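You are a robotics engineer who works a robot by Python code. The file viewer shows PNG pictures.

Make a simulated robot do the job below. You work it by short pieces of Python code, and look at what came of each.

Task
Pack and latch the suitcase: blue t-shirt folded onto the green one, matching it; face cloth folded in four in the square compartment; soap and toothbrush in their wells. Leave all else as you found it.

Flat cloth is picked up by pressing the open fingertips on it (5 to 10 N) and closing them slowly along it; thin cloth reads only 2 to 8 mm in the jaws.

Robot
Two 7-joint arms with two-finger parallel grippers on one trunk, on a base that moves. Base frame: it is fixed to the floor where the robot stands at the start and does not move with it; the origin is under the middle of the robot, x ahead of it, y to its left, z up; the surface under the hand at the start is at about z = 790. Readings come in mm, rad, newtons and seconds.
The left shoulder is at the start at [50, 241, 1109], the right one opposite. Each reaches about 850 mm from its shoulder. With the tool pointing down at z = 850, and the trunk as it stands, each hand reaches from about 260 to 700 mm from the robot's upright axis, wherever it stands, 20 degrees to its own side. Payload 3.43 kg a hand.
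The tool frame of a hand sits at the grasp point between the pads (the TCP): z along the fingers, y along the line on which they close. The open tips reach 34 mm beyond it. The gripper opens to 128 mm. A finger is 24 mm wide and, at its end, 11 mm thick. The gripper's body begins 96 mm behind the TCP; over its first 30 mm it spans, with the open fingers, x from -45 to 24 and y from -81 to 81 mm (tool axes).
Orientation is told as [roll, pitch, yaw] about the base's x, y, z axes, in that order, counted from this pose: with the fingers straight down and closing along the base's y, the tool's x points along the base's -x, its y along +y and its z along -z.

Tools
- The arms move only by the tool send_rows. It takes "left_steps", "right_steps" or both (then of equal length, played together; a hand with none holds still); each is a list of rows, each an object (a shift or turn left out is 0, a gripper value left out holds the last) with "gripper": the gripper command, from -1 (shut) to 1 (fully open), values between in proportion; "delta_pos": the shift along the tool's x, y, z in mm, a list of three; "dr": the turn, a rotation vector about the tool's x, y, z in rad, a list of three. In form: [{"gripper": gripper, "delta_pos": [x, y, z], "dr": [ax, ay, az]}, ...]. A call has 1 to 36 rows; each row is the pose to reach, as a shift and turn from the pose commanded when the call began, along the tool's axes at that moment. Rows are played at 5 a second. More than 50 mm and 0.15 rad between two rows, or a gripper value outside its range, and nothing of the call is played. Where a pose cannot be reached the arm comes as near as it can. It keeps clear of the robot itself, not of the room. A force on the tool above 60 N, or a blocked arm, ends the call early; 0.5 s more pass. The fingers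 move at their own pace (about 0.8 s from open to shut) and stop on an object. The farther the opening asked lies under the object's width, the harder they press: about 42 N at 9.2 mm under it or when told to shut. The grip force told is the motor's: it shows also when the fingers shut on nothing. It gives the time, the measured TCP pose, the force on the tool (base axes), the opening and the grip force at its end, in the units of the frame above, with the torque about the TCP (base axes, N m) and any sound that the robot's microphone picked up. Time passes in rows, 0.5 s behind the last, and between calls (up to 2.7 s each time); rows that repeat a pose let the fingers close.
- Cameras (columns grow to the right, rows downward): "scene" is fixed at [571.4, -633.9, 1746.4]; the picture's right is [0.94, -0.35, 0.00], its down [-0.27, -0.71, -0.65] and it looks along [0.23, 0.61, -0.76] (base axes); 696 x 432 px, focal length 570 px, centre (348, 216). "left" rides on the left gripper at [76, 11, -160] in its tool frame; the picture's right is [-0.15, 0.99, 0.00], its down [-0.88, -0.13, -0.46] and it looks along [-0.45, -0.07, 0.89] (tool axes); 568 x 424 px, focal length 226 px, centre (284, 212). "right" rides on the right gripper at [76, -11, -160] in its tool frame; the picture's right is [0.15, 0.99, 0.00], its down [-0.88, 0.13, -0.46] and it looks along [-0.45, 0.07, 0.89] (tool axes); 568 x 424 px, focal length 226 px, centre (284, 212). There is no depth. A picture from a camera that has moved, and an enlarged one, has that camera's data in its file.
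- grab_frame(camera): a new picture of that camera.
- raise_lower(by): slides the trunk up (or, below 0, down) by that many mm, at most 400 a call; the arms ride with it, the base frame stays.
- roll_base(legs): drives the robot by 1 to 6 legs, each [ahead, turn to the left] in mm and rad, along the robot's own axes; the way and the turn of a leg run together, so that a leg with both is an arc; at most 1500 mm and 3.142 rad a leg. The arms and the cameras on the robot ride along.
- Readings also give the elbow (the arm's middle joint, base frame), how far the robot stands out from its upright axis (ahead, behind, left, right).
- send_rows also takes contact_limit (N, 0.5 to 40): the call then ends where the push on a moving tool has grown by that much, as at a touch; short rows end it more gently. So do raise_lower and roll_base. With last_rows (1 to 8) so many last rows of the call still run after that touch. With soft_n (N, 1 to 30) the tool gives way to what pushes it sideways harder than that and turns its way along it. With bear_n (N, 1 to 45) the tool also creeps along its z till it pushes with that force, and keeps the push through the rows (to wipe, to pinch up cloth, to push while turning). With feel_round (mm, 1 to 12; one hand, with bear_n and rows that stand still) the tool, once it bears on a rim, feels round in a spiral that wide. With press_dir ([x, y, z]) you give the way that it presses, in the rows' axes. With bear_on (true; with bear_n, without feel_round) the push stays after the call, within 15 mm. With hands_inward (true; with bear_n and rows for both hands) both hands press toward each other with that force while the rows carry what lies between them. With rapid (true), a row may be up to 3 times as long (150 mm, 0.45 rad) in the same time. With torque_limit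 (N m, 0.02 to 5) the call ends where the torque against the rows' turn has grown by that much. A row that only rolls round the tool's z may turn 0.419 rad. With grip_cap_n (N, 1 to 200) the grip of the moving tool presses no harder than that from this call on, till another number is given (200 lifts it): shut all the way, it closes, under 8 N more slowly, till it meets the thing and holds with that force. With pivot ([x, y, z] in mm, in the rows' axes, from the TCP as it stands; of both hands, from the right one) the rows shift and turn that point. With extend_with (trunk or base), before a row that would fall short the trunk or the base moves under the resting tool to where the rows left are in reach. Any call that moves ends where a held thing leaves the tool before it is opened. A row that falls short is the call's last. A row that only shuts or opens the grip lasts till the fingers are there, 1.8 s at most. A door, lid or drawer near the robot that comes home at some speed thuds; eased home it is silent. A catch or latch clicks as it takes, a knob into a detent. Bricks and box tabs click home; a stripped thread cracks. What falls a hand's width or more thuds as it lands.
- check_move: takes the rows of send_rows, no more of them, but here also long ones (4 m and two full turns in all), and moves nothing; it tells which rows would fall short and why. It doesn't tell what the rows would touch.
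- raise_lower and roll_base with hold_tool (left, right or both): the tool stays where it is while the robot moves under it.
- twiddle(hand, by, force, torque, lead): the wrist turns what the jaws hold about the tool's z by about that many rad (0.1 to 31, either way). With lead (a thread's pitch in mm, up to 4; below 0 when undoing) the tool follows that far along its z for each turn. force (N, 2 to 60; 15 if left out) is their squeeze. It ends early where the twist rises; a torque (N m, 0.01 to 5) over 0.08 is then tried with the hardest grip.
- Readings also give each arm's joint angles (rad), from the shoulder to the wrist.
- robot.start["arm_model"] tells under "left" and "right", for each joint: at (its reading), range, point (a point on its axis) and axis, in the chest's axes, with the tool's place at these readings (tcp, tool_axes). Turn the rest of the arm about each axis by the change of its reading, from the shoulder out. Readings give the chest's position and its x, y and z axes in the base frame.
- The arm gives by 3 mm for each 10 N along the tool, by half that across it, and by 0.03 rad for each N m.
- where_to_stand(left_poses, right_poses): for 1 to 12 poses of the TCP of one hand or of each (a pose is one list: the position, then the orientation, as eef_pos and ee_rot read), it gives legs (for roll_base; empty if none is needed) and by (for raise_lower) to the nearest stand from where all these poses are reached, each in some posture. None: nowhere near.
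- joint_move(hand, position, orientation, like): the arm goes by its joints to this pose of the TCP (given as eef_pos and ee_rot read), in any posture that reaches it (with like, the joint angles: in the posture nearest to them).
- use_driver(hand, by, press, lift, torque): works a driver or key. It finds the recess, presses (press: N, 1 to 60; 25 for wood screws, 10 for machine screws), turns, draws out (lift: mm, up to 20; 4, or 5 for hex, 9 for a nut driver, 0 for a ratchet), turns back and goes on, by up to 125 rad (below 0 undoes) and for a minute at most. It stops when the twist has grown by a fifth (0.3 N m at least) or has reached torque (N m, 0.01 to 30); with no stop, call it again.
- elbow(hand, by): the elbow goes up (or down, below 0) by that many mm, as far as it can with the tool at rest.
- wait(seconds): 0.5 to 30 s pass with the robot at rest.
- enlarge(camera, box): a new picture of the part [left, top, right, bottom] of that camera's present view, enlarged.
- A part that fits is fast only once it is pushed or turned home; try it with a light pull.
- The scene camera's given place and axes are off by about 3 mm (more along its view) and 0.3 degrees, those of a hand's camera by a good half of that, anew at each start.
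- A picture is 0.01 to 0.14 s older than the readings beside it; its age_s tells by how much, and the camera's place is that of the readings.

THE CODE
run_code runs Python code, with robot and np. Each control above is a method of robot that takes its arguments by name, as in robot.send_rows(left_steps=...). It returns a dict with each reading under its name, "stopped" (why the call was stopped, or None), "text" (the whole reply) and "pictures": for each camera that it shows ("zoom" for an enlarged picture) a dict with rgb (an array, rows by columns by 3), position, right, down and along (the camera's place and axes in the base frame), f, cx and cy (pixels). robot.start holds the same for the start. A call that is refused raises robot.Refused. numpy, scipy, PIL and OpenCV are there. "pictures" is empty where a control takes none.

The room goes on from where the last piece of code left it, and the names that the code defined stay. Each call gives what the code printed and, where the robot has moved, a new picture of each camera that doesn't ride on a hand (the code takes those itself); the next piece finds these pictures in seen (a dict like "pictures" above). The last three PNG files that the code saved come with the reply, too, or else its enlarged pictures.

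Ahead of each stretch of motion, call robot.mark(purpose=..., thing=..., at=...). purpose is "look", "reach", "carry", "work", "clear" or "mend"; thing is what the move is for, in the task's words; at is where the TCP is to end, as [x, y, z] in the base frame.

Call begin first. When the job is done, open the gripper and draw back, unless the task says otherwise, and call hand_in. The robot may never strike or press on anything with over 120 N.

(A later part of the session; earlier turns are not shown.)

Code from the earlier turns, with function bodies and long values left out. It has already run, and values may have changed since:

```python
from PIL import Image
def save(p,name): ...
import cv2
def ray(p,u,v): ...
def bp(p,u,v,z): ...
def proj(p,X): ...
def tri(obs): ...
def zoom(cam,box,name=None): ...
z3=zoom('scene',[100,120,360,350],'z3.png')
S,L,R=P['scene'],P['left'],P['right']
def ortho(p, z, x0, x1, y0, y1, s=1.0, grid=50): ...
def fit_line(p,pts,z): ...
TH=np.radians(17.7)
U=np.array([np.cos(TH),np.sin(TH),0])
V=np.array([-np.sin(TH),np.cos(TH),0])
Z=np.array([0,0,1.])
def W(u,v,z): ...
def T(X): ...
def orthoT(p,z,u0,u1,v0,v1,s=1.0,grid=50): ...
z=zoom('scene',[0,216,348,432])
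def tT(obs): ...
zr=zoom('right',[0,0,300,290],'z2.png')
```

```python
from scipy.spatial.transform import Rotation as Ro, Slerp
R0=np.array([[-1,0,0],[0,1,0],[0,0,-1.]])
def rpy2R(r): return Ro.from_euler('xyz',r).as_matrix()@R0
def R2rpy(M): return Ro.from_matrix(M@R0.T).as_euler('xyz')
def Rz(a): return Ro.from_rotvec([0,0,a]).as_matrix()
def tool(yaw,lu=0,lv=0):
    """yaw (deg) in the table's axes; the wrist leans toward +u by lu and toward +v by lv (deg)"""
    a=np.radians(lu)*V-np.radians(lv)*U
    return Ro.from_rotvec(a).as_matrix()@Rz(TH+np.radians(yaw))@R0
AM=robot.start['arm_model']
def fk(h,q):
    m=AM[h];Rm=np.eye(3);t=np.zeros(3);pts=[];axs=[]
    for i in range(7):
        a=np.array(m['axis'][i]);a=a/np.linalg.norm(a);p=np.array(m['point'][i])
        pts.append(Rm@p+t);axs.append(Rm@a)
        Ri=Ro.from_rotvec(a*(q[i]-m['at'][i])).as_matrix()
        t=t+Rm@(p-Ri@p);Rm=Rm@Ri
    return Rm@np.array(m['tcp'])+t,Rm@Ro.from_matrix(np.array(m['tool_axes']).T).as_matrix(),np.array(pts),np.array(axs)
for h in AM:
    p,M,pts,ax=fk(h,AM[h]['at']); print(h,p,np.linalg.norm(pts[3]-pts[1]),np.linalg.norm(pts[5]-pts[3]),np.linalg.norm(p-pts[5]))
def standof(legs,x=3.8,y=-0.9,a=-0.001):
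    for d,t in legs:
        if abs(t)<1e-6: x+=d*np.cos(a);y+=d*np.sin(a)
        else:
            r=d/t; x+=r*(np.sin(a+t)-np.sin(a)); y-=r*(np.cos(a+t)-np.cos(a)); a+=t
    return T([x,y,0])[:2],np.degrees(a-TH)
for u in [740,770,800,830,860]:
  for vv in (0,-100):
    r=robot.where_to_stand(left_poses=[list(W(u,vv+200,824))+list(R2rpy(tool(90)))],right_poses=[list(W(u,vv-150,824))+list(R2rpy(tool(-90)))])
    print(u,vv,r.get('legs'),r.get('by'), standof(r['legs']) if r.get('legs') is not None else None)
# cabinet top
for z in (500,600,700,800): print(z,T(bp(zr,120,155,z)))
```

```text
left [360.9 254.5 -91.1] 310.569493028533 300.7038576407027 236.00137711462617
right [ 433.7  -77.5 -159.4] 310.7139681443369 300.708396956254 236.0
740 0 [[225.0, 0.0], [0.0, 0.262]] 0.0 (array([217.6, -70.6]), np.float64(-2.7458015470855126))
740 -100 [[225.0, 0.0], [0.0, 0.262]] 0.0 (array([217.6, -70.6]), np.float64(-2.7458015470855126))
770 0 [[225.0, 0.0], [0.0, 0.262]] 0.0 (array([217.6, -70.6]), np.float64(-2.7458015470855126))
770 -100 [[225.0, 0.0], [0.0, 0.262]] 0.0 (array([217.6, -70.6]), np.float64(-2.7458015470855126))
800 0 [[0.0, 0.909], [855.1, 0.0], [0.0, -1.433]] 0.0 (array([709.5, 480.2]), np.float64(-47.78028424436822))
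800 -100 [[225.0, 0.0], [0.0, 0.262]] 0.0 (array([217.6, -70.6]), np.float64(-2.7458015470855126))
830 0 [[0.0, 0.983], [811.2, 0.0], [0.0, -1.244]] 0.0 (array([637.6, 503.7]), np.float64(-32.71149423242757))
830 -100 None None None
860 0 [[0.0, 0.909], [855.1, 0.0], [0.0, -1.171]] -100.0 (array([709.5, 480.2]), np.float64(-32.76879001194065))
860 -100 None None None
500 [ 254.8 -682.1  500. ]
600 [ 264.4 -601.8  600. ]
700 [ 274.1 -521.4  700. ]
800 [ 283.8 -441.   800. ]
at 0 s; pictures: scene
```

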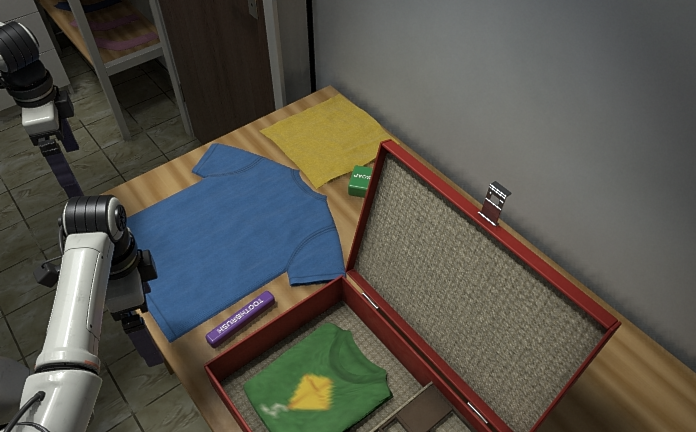

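```python
from scipy.interpolate import CubicSpline, PchipInterpolator
st=dict(robot.start)
CMD={h:(np.array(st[h+'_eef_pos'],float),rpy2R(st[h+'_ee_rot'])) for h in ('left','right')}
GR={'left':1.0,'right':1.0}
def g_of(w): return float(np.clip(w/64.0-1,-1,1))
def upd(r,keep=()):
    global st
    st=r
    for h in ('left','right'):
        if h in keep: continue
        CMD[h]=(np.array(r[h+'_eef_pos'],float),rpy2R(r[h+'_ee_rot']))
def rows_of(h,poses,base=None):
    p0,M0=base or CMD[h]; out=[]
    for ps in poses:
        p,M=ps[0],ps[1]
        row={'delta_pos':[float(x) for x in M0.T@(np.asarray(p)-p0)],'dr':[float(x) for x in Ro.from_matrix(M0.T@M).as_rotvec()]}
        if len(ps)>2 and ps[2] is not None: row['gripper']=float(ps[2])
        out.append(row)
    return out
def tip(u,v,z,M): return W(u,v,z)-34*M[:,2]     # TCP for a given fingertip place
def K(u,v,z,yaw,lu=0,lv=0,w=None):
    M=tool(yaw,lu,lv); return (tip(u,v,z,M),M,None if w is None else g_of(w))
def vmap(stand,poses):
    x,y,a=st['robot x, y, heading']; b=W(stand[0],stand[1],0); hb=TH+np.radians(stand[2]); Q=Rz(a-hb)
    dz=np.array([0,0,-(stand[3] if len(stand)>3 else 0)])
    return [(np.array([x,y,0])+Q@(ps[0]-b)+dz,Q@ps[1])+tuple(ps[2:]) for ps in poses]
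def vcheck(stand,Lp=None,Rp=None):
    kw={}
    if Lp: kw['left_steps']=rows_of('left',vmap(stand,Lp) if stand else Lp)
    if Rp: kw['right_steps']=rows_of('right',vmap(stand,Rp) if stand else Rp)
    r=robot.check_move(**kw); return r['text']
def show(r=None):
    r=r or st
    print('t',r['t'],'stopped',r['stopped'],'base',T(list(r['robot x, y, heading'][:2])+[0])[:2],round(np.degrees(r['robot x, y, heading'][2]-TH),1),'chest z',r['chest position'][2])
    for h in ('left','right'):
        M=rpy2R(r[h+'_ee_rot']);p=np.array(r[h+'_eef_pos'])
        print(' ',h,'tip',T(p+34*M[:,2]),'z',np.round(T(M[:,2]),2).tolist(),'y',np.round(T(M[:,1]),2).tolist(),'w',r[h+'_gripper_width'],'gf',r[h+'_finger_force'],'F',T(r[h+'_ft_force']),'elb',T(r[h+'_elbow']),'q',np.round(r[h+'_joint angles'],2).tolist())
    for ln in r['text'].split('\n'):
        if any(k in ln.lower() for k in ('sound','short','click','thud','heard','mean')): print('  >',ln)
stand=(151,-25,0)
Lp=[K(735,232,860,90),K(735,232,793,90),K(735,86,920,90,-5,5),K(735,-52,803,90,-10,5)]
Rp=[K(442,152,860,-90),K(442,152,793,-90),K(442,86,850,-90,0,-20),K(442,26,803,-90,0,-45)]
print(vcheck(stand,Lp,Rp))
Lp2=[K(735,-52,900,90,-10,5),K(442,-164,860,90),K(442,-164,793,90),K(442,-98,850,90,0,20),K(442,-38,803,90,0,45)]
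Rp2=[K(442,-100,950,-90,0,-25),K(735,-244,860,-90,0,10),K(735,-244,793,-90,0,10),K(735,-98,920,-90,-5,0),K(735,40,803,-90,-12,-5)]
print(vcheck(stand,Lp+Lp2,Rp+Rp2))
```

```text
right hand would fall short: row 1, 2 (row 1: the arm would meet the robot's body; short by 7.0 mm and 0.035 rad; another posture of the arm reaches the last pose; with extend_with the robot looks for a place from which the rows are in reach)
right hand would fall short: row 1, 2 (row 1: the arm would meet the robot's body; short by 7.0 mm and 0.035 rad; another posture of the arm reaches the last pose; with extend_with the robot looks for a place from which the rows are in reach)
at 0 s; pictures: scene
```

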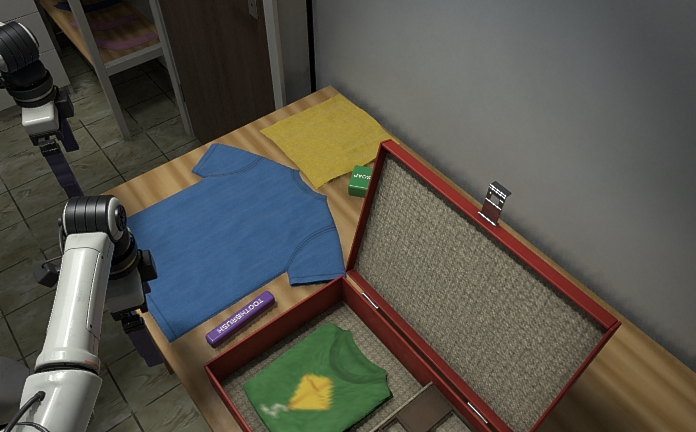

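```python
for stand in [(151,0,0),(135,-20,0),(140,0,0),(151,-25,5),(151,-25,0,50),(151,-25,0,100)]:
    print(stand,vcheck(stand,Lp+Lp2,Rp+Rp2))
print(vcheck((151,-25,0),None,Rp))
```

```text
(151, 0, 0) every row is in reach
(135, -20, 0) every row is in reach
(140, 0, 0) every row is in reach
(151, -25, 5) every row is in reach
(151, -25, 0, 50) right hand would fall short: row 1, 2 (row 1: the arm would meet the robot's body; short by 7.0 mm and 0.035 rad; another posture of the arm reaches the last pose; with extend_with the robot looks for a place from which the rows are in reach)
(151, -25, 0, 100) right hand would fall short: row 1, 2 (row 1: the arm would meet the robot's body; short by 10.0 mm and 0.052 rad; another posture of the arm reaches the last pose; with extend_with the robot looks for a place from which the rows are in reach)
right hand would fall short: row 1, 2 (row 1: the arm would meet the robot's body; short by 7.0 mm and 0.035 rad; another posture of the arm reaches the last pose; with extend_with the robot looks for a place from which the rows are in reach)
at 0 s; pictures: scene
```

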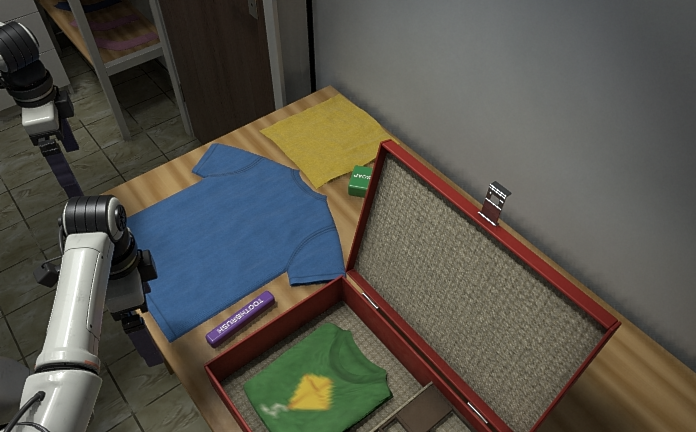

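```python
robot.mark(purpose='reach',thing='blue t-shirt',at=[float(x) for x in W(735,232,827)])
r=robot.roll_base(legs=[[30,0.31],[110,0]]); upd(r); show()
def grab(c):
    return robot.grab_frame(camera=c)['pictures'][c]
L1,R1=grab('left'),grab('right')
Image.fromarray(orthoT(L1,793,350,900,-330,330,1.6)).save('o2.png')
Image.fromarray(orthoT(R1,793,350,900,-800,330,1.2)).save('o3.png')
```

```text
t 2.4 stopped None base [137.8  -3.1] 0.3 chest z 1109.0
  left tip [498.4 251.6 983.5] z [-0.0, -0.0, -1.0] y [-0.01, 1.0, -0.0] w 128.1 gf 0.1 F [ 0.2  0.  -0.5] elb [ 329.5  496.3 1206. ] q [2.19, 1.04, -1.78, 2.08, -1.14, 1.7, -2.1]
  right tip [572.3 -79.6 915.5] z [0.0, 0.0, -1.0] y [-0.0, 1.0, 0.0] w 128.1 gf 0.0 F [ 0.2 -0.3  0.5] elb [ 475.5 -361.7 1145. ] q [1.69, 0.45, -1.47, 1.74, -1.44, 1.7, -1.84]
at 2 s; pictures: scene, o2.png, o3.png
```

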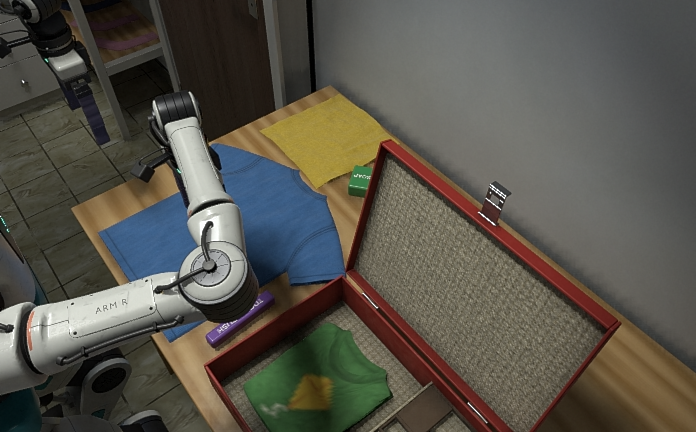

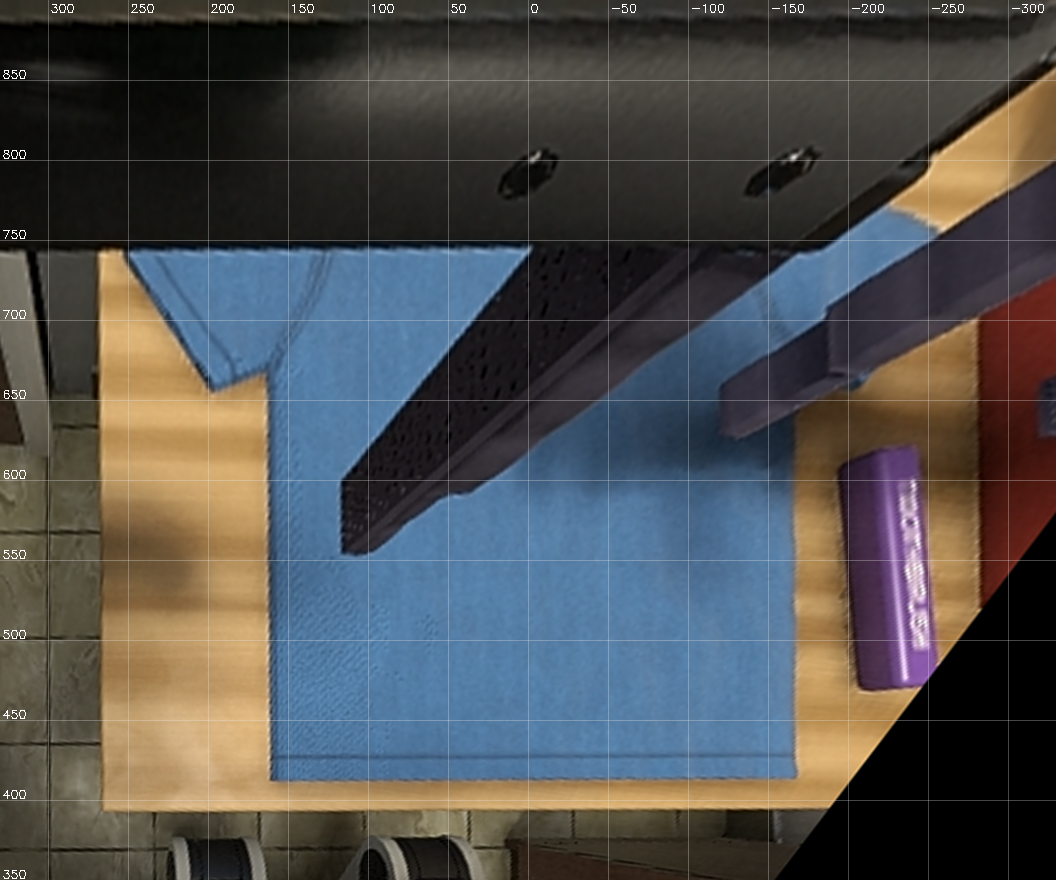

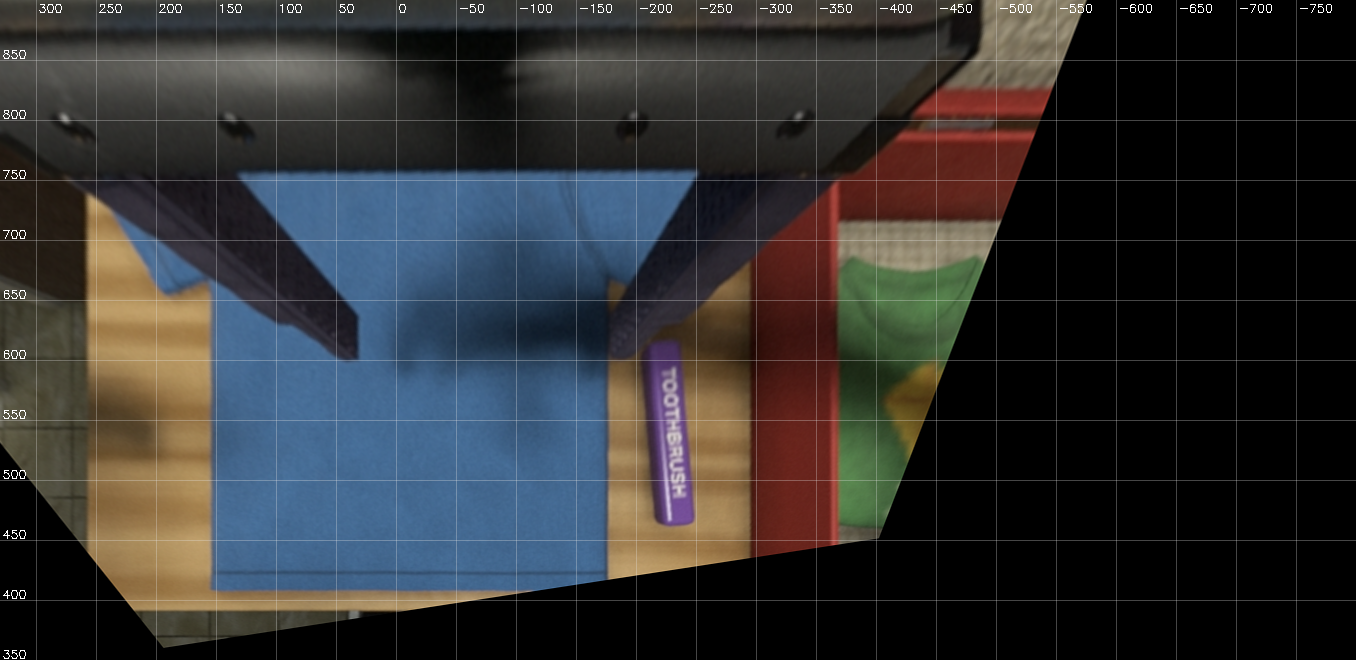

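```python
def overlay(p,pts,scale=1,col=(255,0,0)):
    im=np.ascontiguousarray(cv2.resize(p['rgb'],None,fx=scale,fy=scale,interpolation=cv2.INTER_CUBIC))
    for X in pts:
        u,v=proj(p,X)*scale
        cv2.drawMarker(im,(int(round(u-.5)),int(round(v-.5))),col,cv2.MARKER_CROSS,9,1)
    return im
ZZ={}
for h in ('left','right'):
    p0,M0=CMD[h]
    pts=[p0+M0@np.array([x,y,34.]) for y in (-64,64) for x in (-12,12)]
    z=zoom(h,[190,140,390,240]); ZZ[h]=z
    print(h,z['rgb'].shape,z['f'],[proj(z,X)*2 for X in pts])
    zz=dict(z); zz['rgb']=np.clip(z['rgb']*1.5,0,255).astype(np.uint8)
    Image.fromarray(overlay(zz,pts,2)).save(h+'_c.png')
```

```text
left (424, 568, 3) 640.9 [array([166.1, 541.2]), array([124.9, 408.9]), array([931.7, 438.1]), array([930.8, 294.6])]
right (424, 568, 3) 640.9 [array([128.3, 440.4]), array([129.1, 297.3]), array([892.6, 544.3]), array([933.6, 412.7])]
at 2 s; pictures: left_c.png, right_c.png
```

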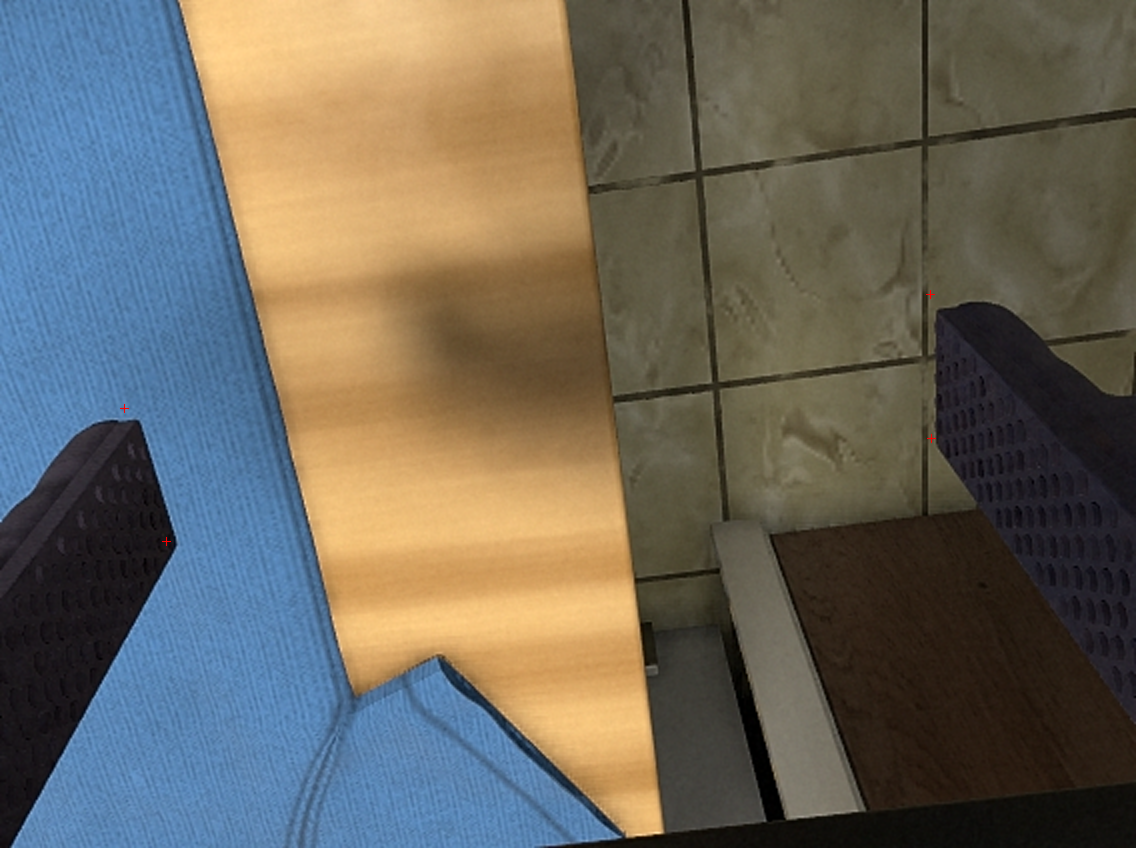

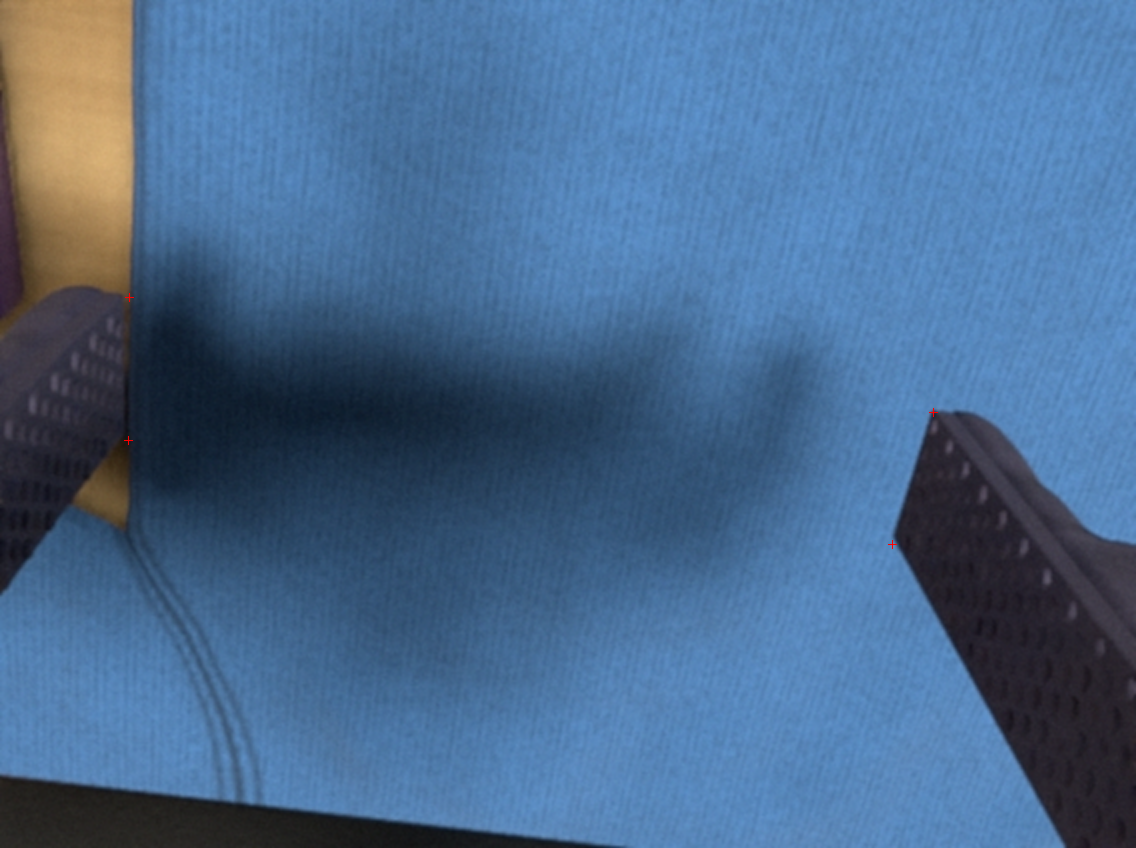

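```python
CORR={'left':(1.6,1.6),'right':(-0.35,-0.7)}
def fix(p,h):
    if h not in CORR: return p
    a,b=np.array(CORR[h])/225.7
    Q=Ro.from_rotvec(-a*p['down']+b*p['right']).as_matrix()
    q=dict(p)
    for k in ('right','down','along'): q[k]=Q@p[k]
    return q
def grab(c): return fix(robot.grab_frame(camera=c)['pictures'][c],c)
def zoom(cam,box,name=None):
    p=fix(robot.enlarge(camera=cam,box=box)['pictures']['zoom'],cam)
    if name: save(p,name)
    return p
zc=fix(ZZ['left'],'left'); p0,M0=CMD['left']; print([proj(zc,p0+M0@np.array([x,y,34.]))*2 for y in (-64,64) for x in (-12,12)])
def dense(h,keys,m=40):
    ks=[(CMD[h][0],CMD[h][1],GR[h])]
    for k in keys: ks.append((np.asarray(k[0],float),k[1],ks[-1][2] if len(k)<3 or k[2] is None else k[2]))
    s=np.arange(len(ks)); ss=np.linspace(0,len(ks)-1,m*(len(ks)-1)+1)
    rot=Slerp(s,Ro.from_matrix([k[1] for k in ks]))(ss)
    tips=np.array([T(k[0]+34*k[1][:,2]) for k in ks])
    tp=PchipInterpolator(s,tips)(ss); Ms=rot.as_matrix()
    pos=tp[:,:1]*U+tp[:,1:2]*V+tp[:,2:]*Z-34*Ms[:,:,2]
    return ss,pos,rot,np.interp(ss,s,[k[2] for k in ks])
def plan(Lk=None,Rk=None,v=40,w=0.13,ease=(2,3),nmin=2,gs=0.5):
    D={h:dense(h,k) for h,k in (('left',Lk),('right',Rk)) if k}
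    c=0
    for ss,pos,rot,g in D.values():
        c=np.maximum(c,np.maximum.reduce([np.linalg.norm(np.diff(pos,axis=0),axis=1)/v,(rot[:-1].inv()*rot[1:]).magnitude()/w,abs(np.diff(g))/gs]))
    C=np.r_[0,np.cumsum(c+1e-9)]; n=nmin
    while True:
        i=np.arange(n); sp=np.minimum(1,np.minimum((i+1)/(ease[0]+1),(n-i)/(ease[1]+1)))
        if sp.sum()>=C[-1]: break
        n+=1
    sk=np.interp(np.cumsum(sp)/sp.sum()*C[-1],C,ss); out={}
    for h,(ss,pos,rot,g) in D.items():
        Ms=Slerp(ss,rot)(np.clip(sk,0,ss[-1])).as_matrix()
        out[h]=[(np.array([np.interp(x,ss,pos[:,j]) for j in range(3)]),Ms[i],float(np.interp(x,ss,g))) for i,x in enumerate(sk)]
    return out
def check(pl):
    n=len(next(iter(pl.values()))); idx=list(range(n)) if n<=36 else sorted(set(np.round(np.linspace(0,n-1,36)).astype(int)))
    return robot.check_move(**{h+'_steps':rows_of(h,[ps[i] for i in idx]) for h,ps in pl.items()})['text']
def play(pl,grip=True,quiet=False,**kw):
    n=len(next(iter(pl.values())))
    parts=int(np.ceil(n/36)); cuts=np.round(np.linspace(0,n,parts+1)).astype(int)
    for a,b in zip(cuts[:-1],cuts[1:]):
        args={}
        for h,ps in pl.items():
            seg=ps[a:b]
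            if not grip or all(abs(x[2]-GR[h])<1e-6 for x in seg): seg=[x[:2] for x in seg]
            args[h+'_steps']=rows_of(h,seg)
        r=robot.send_rows(**args,**kw)
        old=dict(CMD); upd(r)
        for h in CMD:
            want=pl[h][b-1] if h in pl else old[h]
            if r['stopped'] is None and not (h in pl and ('bear_n' in kw or 'soft_n' in kw)) and np.linalg.norm(want[0]-CMD[h][0])<4:
                CMD[h]=(want[0],want[1])
            if h in pl and grip: GR[h]=pl[h][b-1][2]
        if r['stopped']: break
    if not quiet: show(r)
    return r
def go(Lk=None,Rk=None,pk={},force=False,**kw):
    pl=plan(Lk,Rk,**pk); t=check(pl); print(len(next(iter(pl.values()))),'rows;',t)
    if 'every row is in reach' not in t and not force: raise RuntimeError('not played')
    return play(pl,**kw)
def mark(purpose,thing,u,v,z): robot.mark(purpose=purpose,thing=thing,at=[float(x) for x in W(u,v,z)])
mark('reach','blue t-shirt',733,228,850)
go([K(733,228,818,90,w=38)],[K(441,147,818,-90,w=38)])
L2,R2=grab('left'),grab('right')
Image.fromarray(orthoT(L2,793,620,850,90,320,3.5,25)).save('o2.png')
Image.fromarray(orthoT(R2,793,350,580,40,270,3.5,25)).save('o3.png')
```

```text
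[array([175.9, 550.3]), array([135.2, 418.4]), array([941.5, 447. ]), array([940.2, 303.5])]
15 rows; every row is in reach
t 6.2 stopped None base [138.3  -3.1] 0.3 chest z 1109.7
  left tip [733.2 228.2 818.3] z [0.0, 0.0, -1.0] y [-1.0, -0.0, -0.0] w 37.1 gf 0.0 F [ 0.8  0.4 -1.2] elb [ 469.4  362.4 1146. ] q [1.73, 0.47, -1.97, 1.07, -1.29, 1.36, -1.03]
  right tip [440.9 146.8 818.6] z [-0.0, 0.0, -1.0] y [1.0, 0.0, -0.0] w 37.1 gf 0.0 F [-0.4  0.5  0.3] elb [ 486.1 -150.9 1109. ] q [1.57, -0.24, -1.64, 1.54, -1.57, 1.5, 0.21]
at 6 s; pictures: scene, o2.png, o3.png
```

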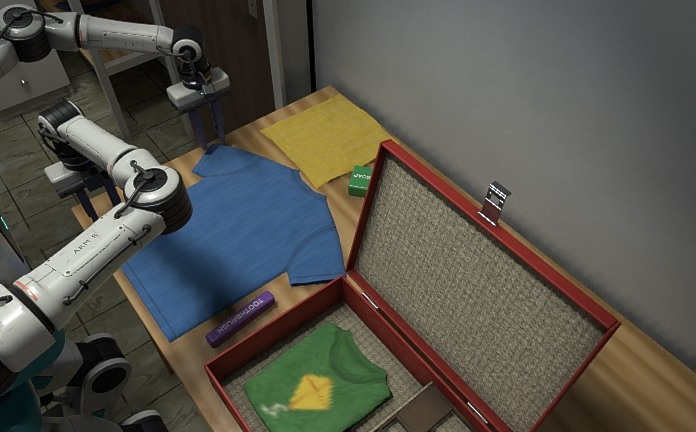

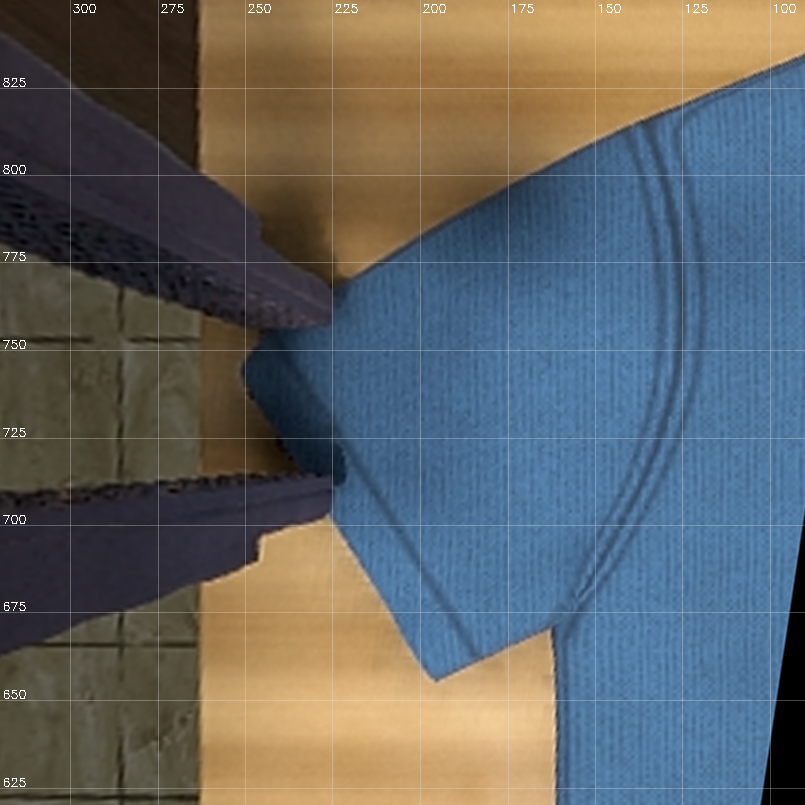

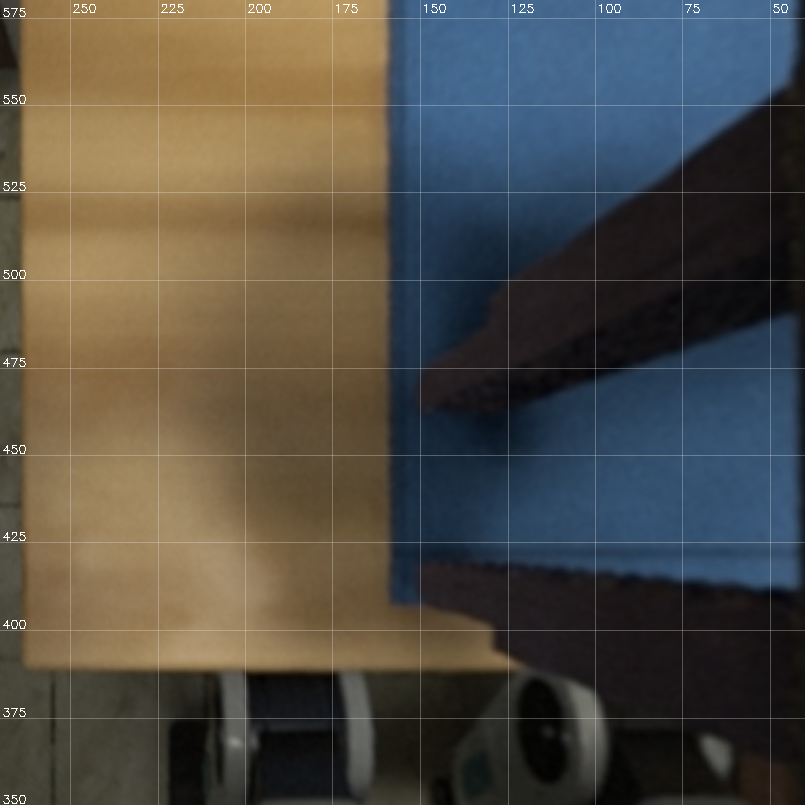

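```python
mark('reach','blue t-shirt',735,226,826)
Lr=[K(734,227,810,90),K(735,226,803,90)]+[K(735,226,803,90)]*6
Rr=[K(440,148,810,-90),K(440,148,803,-90)]+[K(440,148,803,-90)]*6
r=robot.send_rows(left_steps=rows_of('left',Lr),right_steps=rows_of('right',Rr),bear_n=7); upd(r); show(); print(r['text'])
```

```text
t 8.0 stopped None base [138.3  -3.1] 0.3 chest z 1109.9
  left tip [734.9 225.9 791.3] z [-0.0, 0.0, -1.0] y [-1.0, -0.0, 0.0] w 37.1 gf 0.6 F [0.3 0.5 7.3] elb [ 473.6  355.9 1131. ] q [1.67, 0.45, -1.97, 1.03, -1.3, 1.32, -1.04]
  right tip [439.8 148.  792.2] z [-0.0, 0.0, -1.0] y [1.0, 0.0, -0.0] w 37.1 gf 0.1 F [ 1.6 -0.1  5.9] elb [ 484.8 -148.4 1095. ] q [1.53, -0.25, -1.69, 1.52, -1.61, 1.46, 0.21]
  > left_mean force: [0.37, 0.51, 4.08]
  > right_mean force: [0.89, 0.14, 2.09]
t: 8.0
left_eef_pos: [631.4, 438.6, 825.3]
left_ee_rot: [0.0, -0.002, 1.882]
left_ft_force: [0.1, 0.6, 7.3]
left_mean force: [0.37, 0.51, 4.08]
left_moment: [-0.19, 0.44, 0.06]
left_gripper_width: 37.1
left_finger_force: 0.6
left_joint angles: [1.672, 0.449, -1.972, 1.035, -1.302, 1.316, -1.04]
left_elbow: [343.0, 483.0, 1131.0]
right_eef_pos: [374.1, 274.7, 826.2]
right_ee_rot: [-0.002, 0.002, -1.258]
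right_ft_force: [1.6, 0.4, 5.9]
right_mean force: [0.89, 0.14, 2.09]
right_moment: [-0.1, 0.22, -0.06]
right_gripper_width: 37.1
right_finger_force: 0.1
right_joint angles: [1.529, -0.25, -1.688, 1.525, -1.606, 1.459, 0.209]
right_elbow: [507.0, 6.0, 1095.0]
left joints allow a turn about the tool's z of: [1.92, -4.189]
right joints allow a turn about the tool's z of: [2.793, -3.142]
trunk travel left (down, up): [-280.0, 121.0]
robot x, y, heading: [132.7, 39.1, 0.315]
stands out: [660.0, 280.0, 430.0, 300.0]
chest position: [132.9, 37.7, 1109.9]
chest axes: [[0.9513, 0.3082, 0.001], [-0.3082, 0.9513, 0.0004], [-0.0008, -0.0007, 1.0]]
at 8 s; pictures: scene
```

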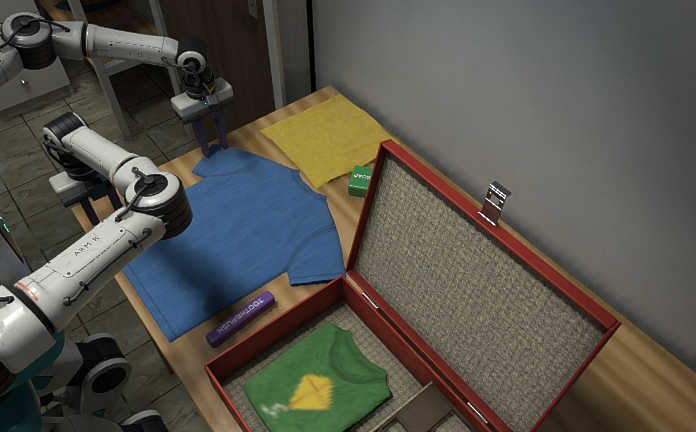

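```python
def pinch(shifts,w0,bear=7,step=4.5,hold=3):
    """shifts: hand -> total shift (table axes, mm) made while the fingers close"""
    n=int(np.ceil(w0/step)); args={}
    for h,sh in shifts.items():
        p0,M0=CMD[h]; ps=[]
        for i in range(1,n+1): ps.append((p0+W(*sh)*i/n,M0,g_of(w0*(1-i/n))))
        ps+= [ps[-1]]*hold
        args[h+'_steps']=rows_of(h,ps); GR[h]=-1.0
    r=robot.send_rows(bear_n=bear,**args); upd(r,keep=[h for h in CMD if h not in shifts]); show(r); return r
mark('work','blue t-shirt',735,226,826)
pinch({'left':(0,0,0),'right':(14,0,0)},37)
za=zoom('left',[214,130,354,235],'z1.png'); zb=zoom('right',[214,130,354,235],'z2.png')
```

```text
t 10.6 stopped None base [138.3  -3.2] 0.3 chest z 1109.8
  left tip [735.2 225.4 791.3] z [0.0, 0.0, -1.0] y [-1.0, -0.0, 0.0] w 3.8 gf 16.3 F [-0.5 -0.4  7.3] elb [ 474.6  355.5 1131. ] q [1.67, 0.44, -1.97, 1.03, -1.3, 1.32, -1.04]
  right tip [452.3 148.2 792.2] z [-0.0, 0.0, -1.0] y [1.0, 0.0, -0.0] w 3.8 gf 15.4 F [-2.5  0.1  6.5] elb [ 484.5 -149.4 1095. ] q [1.53, -0.25, -1.69, 1.49, -1.6, 1.46, 0.17]
  > left_mean force: [-0.49, -0.5, 7.39]
  > right_mean force: [-2.39, -0.73, 6.66]
at 11 s; pictures: scene, z1.png, z2.png
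```

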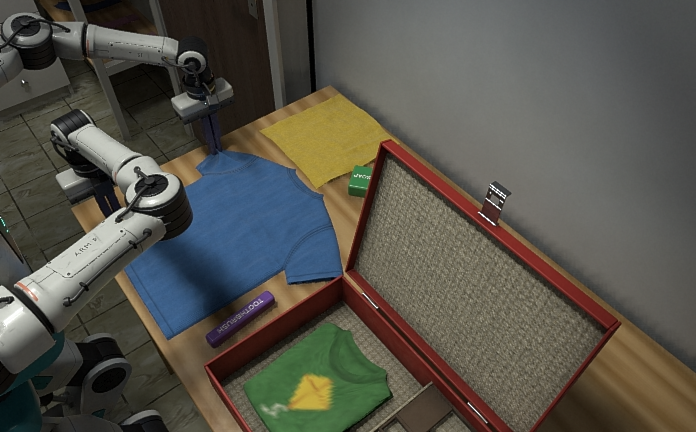

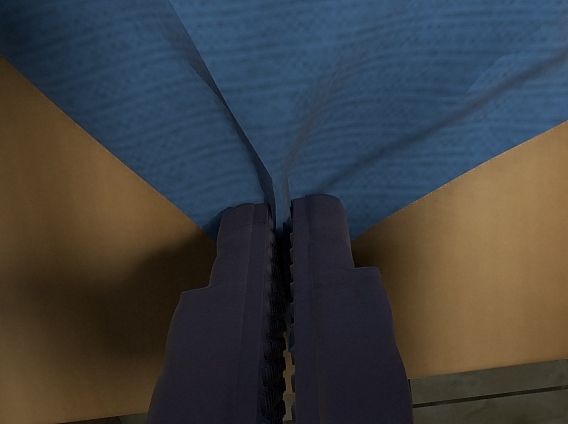

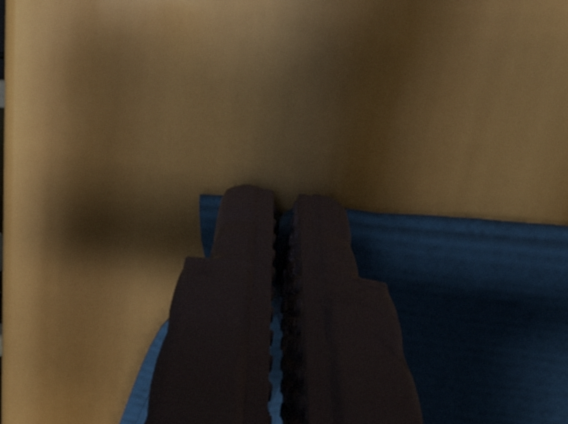

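```python
Sa=zoom('scene',[80,120,360,350],'z1.png')
Image.fromarray(np.hstack([orthoT(z3,792,380,900,-290,290,1.3),orthoT(Sa,792,380,900,-290,290,1.3)])).save('o.png')
L3,R3=grab('left'),grab('right')
Image.fromarray(np.hstack([orthoT(L3,792,380,900,-290,290,1.3),orthoT(R3,792,380,900,-290,290,1.3)])).save('o2.png')
```

```text
at 11 s; pictures: z1.png, o.png, o2.png
```

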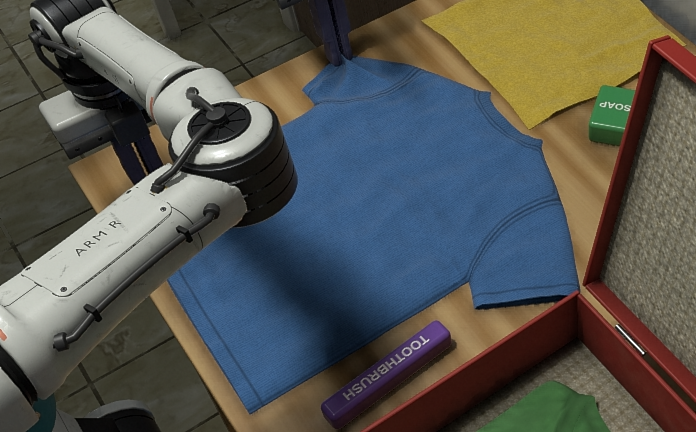

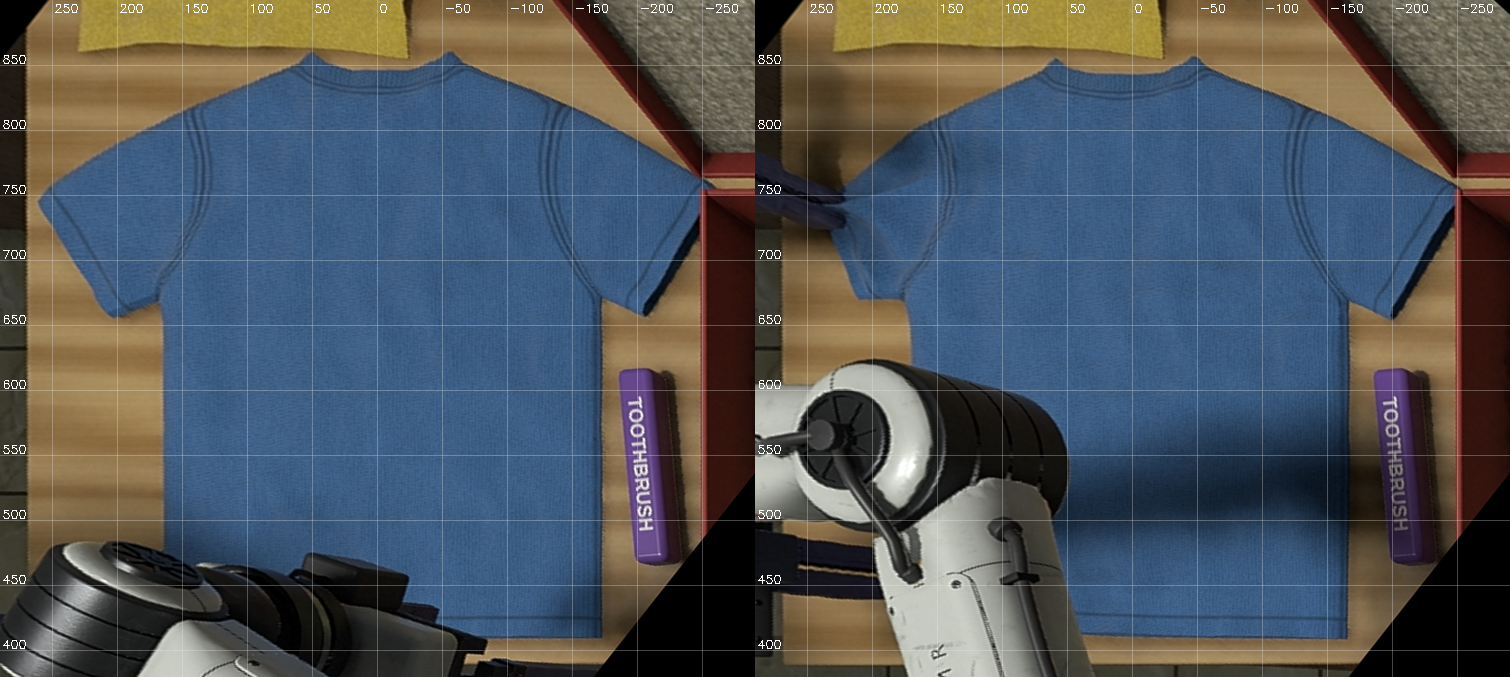

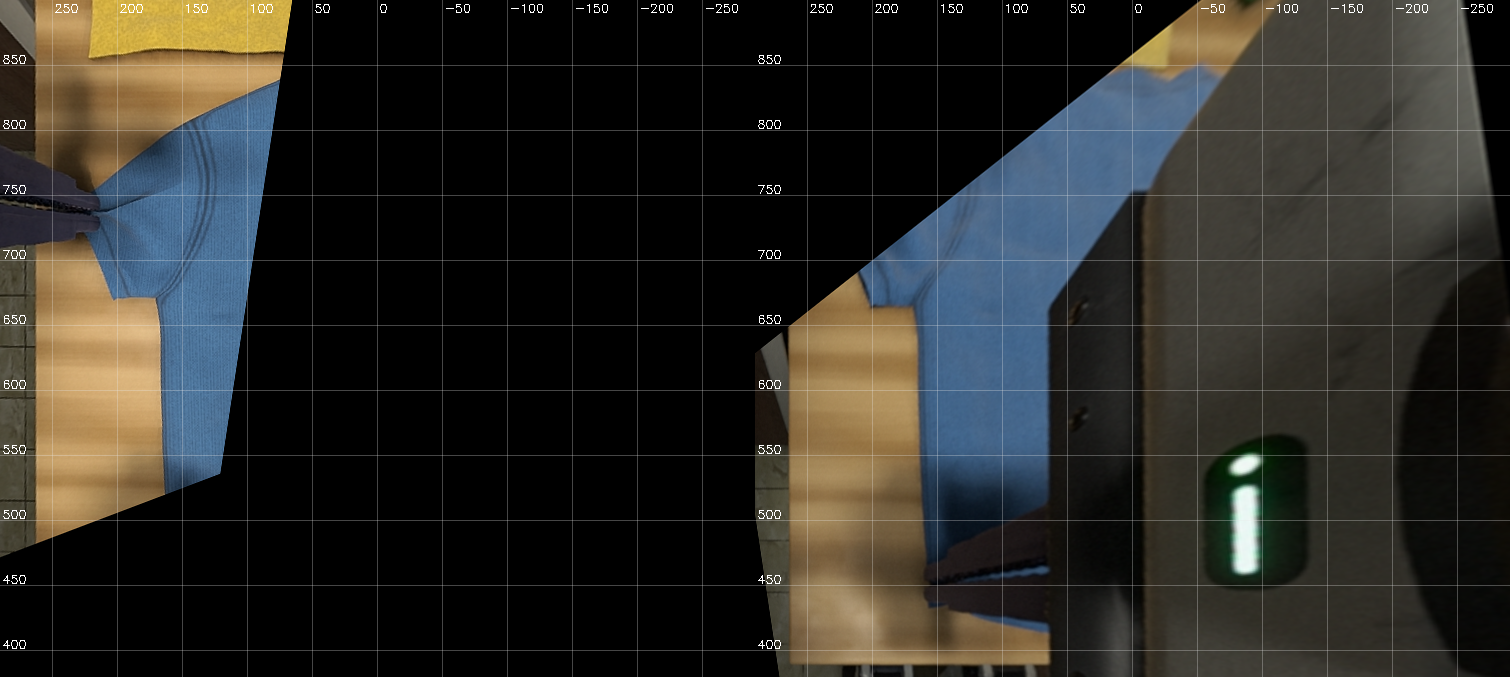

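```python
def KE(u,v,z,yaw,lu,lv,off,w=None):
    M=tool(yaw,lu,lv); return (W(u,v,z)-M@np.array([off[0],off[1],34.]),M,None if w is None else g_of(w))
ph=np.linspace(0,np.pi,9)[1:]
Lk=[KE(735,97+117*np.cos(a),792+95*np.sin(a)+16*a/np.pi,90,-4*a/np.pi,0,(12,0)) for a in ph]
Rk=[KE(452,97+39*np.cos(a),792+36*np.sin(a)+12*a/np.pi,-90,0,-45*a/np.pi,(-12,0)) for a in ph]
mark('work','blue t-shirt',735,-8,842)
go(Lk,Rk,pk=dict(v=20,w=0.08))
Sa=zoom('scene',[80,120,360,350],'z1.png')
L3,R3=grab('left'),grab('right')
Image.fromarray(np.hstack([orthoT(Sa,794,380,900,-290,290,1.0),orthoT(L3,794,380,900,-290,290,1.0),orthoT(R3,794,380,900,-290,290,1.0)])).save('o2.png')
Image.fromarray(np.hstack([L3['rgb'],R3['rgb']])).resize((1704,636)).save('o3.png')
```

```text
20 rows; every row is in reach
t 15.0 stopped None base [138.3  -3.1] 0.3 chest z 1109.8
  left tip [734.6  -7.1 803.8] z [0.07, 0.0, -1.0] y [-1.0, -0.0, -0.07] w 3.8 gf 16.3 F [-0.1  0.   0.7] elb [ 495.   189.5 1121. ] q [1.63, -0.1, -1.9, 0.73, -1.32, 1.35, -0.77]
  right tip [453.6  65.8 810.5] z [0.01, 0.7, -0.71] y [1.0, -0.0, 0.01] w 3.8 gf 15.8 F [-1.  -2.9  2.3] elb [ 427.3 -424.  1019. ] q [1.21, 0.68, -1.6, 2.22, -1.94, 0.76, -0.02]
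at 15 s; pictures: scene, z1.png, o2.png, o3.png
```

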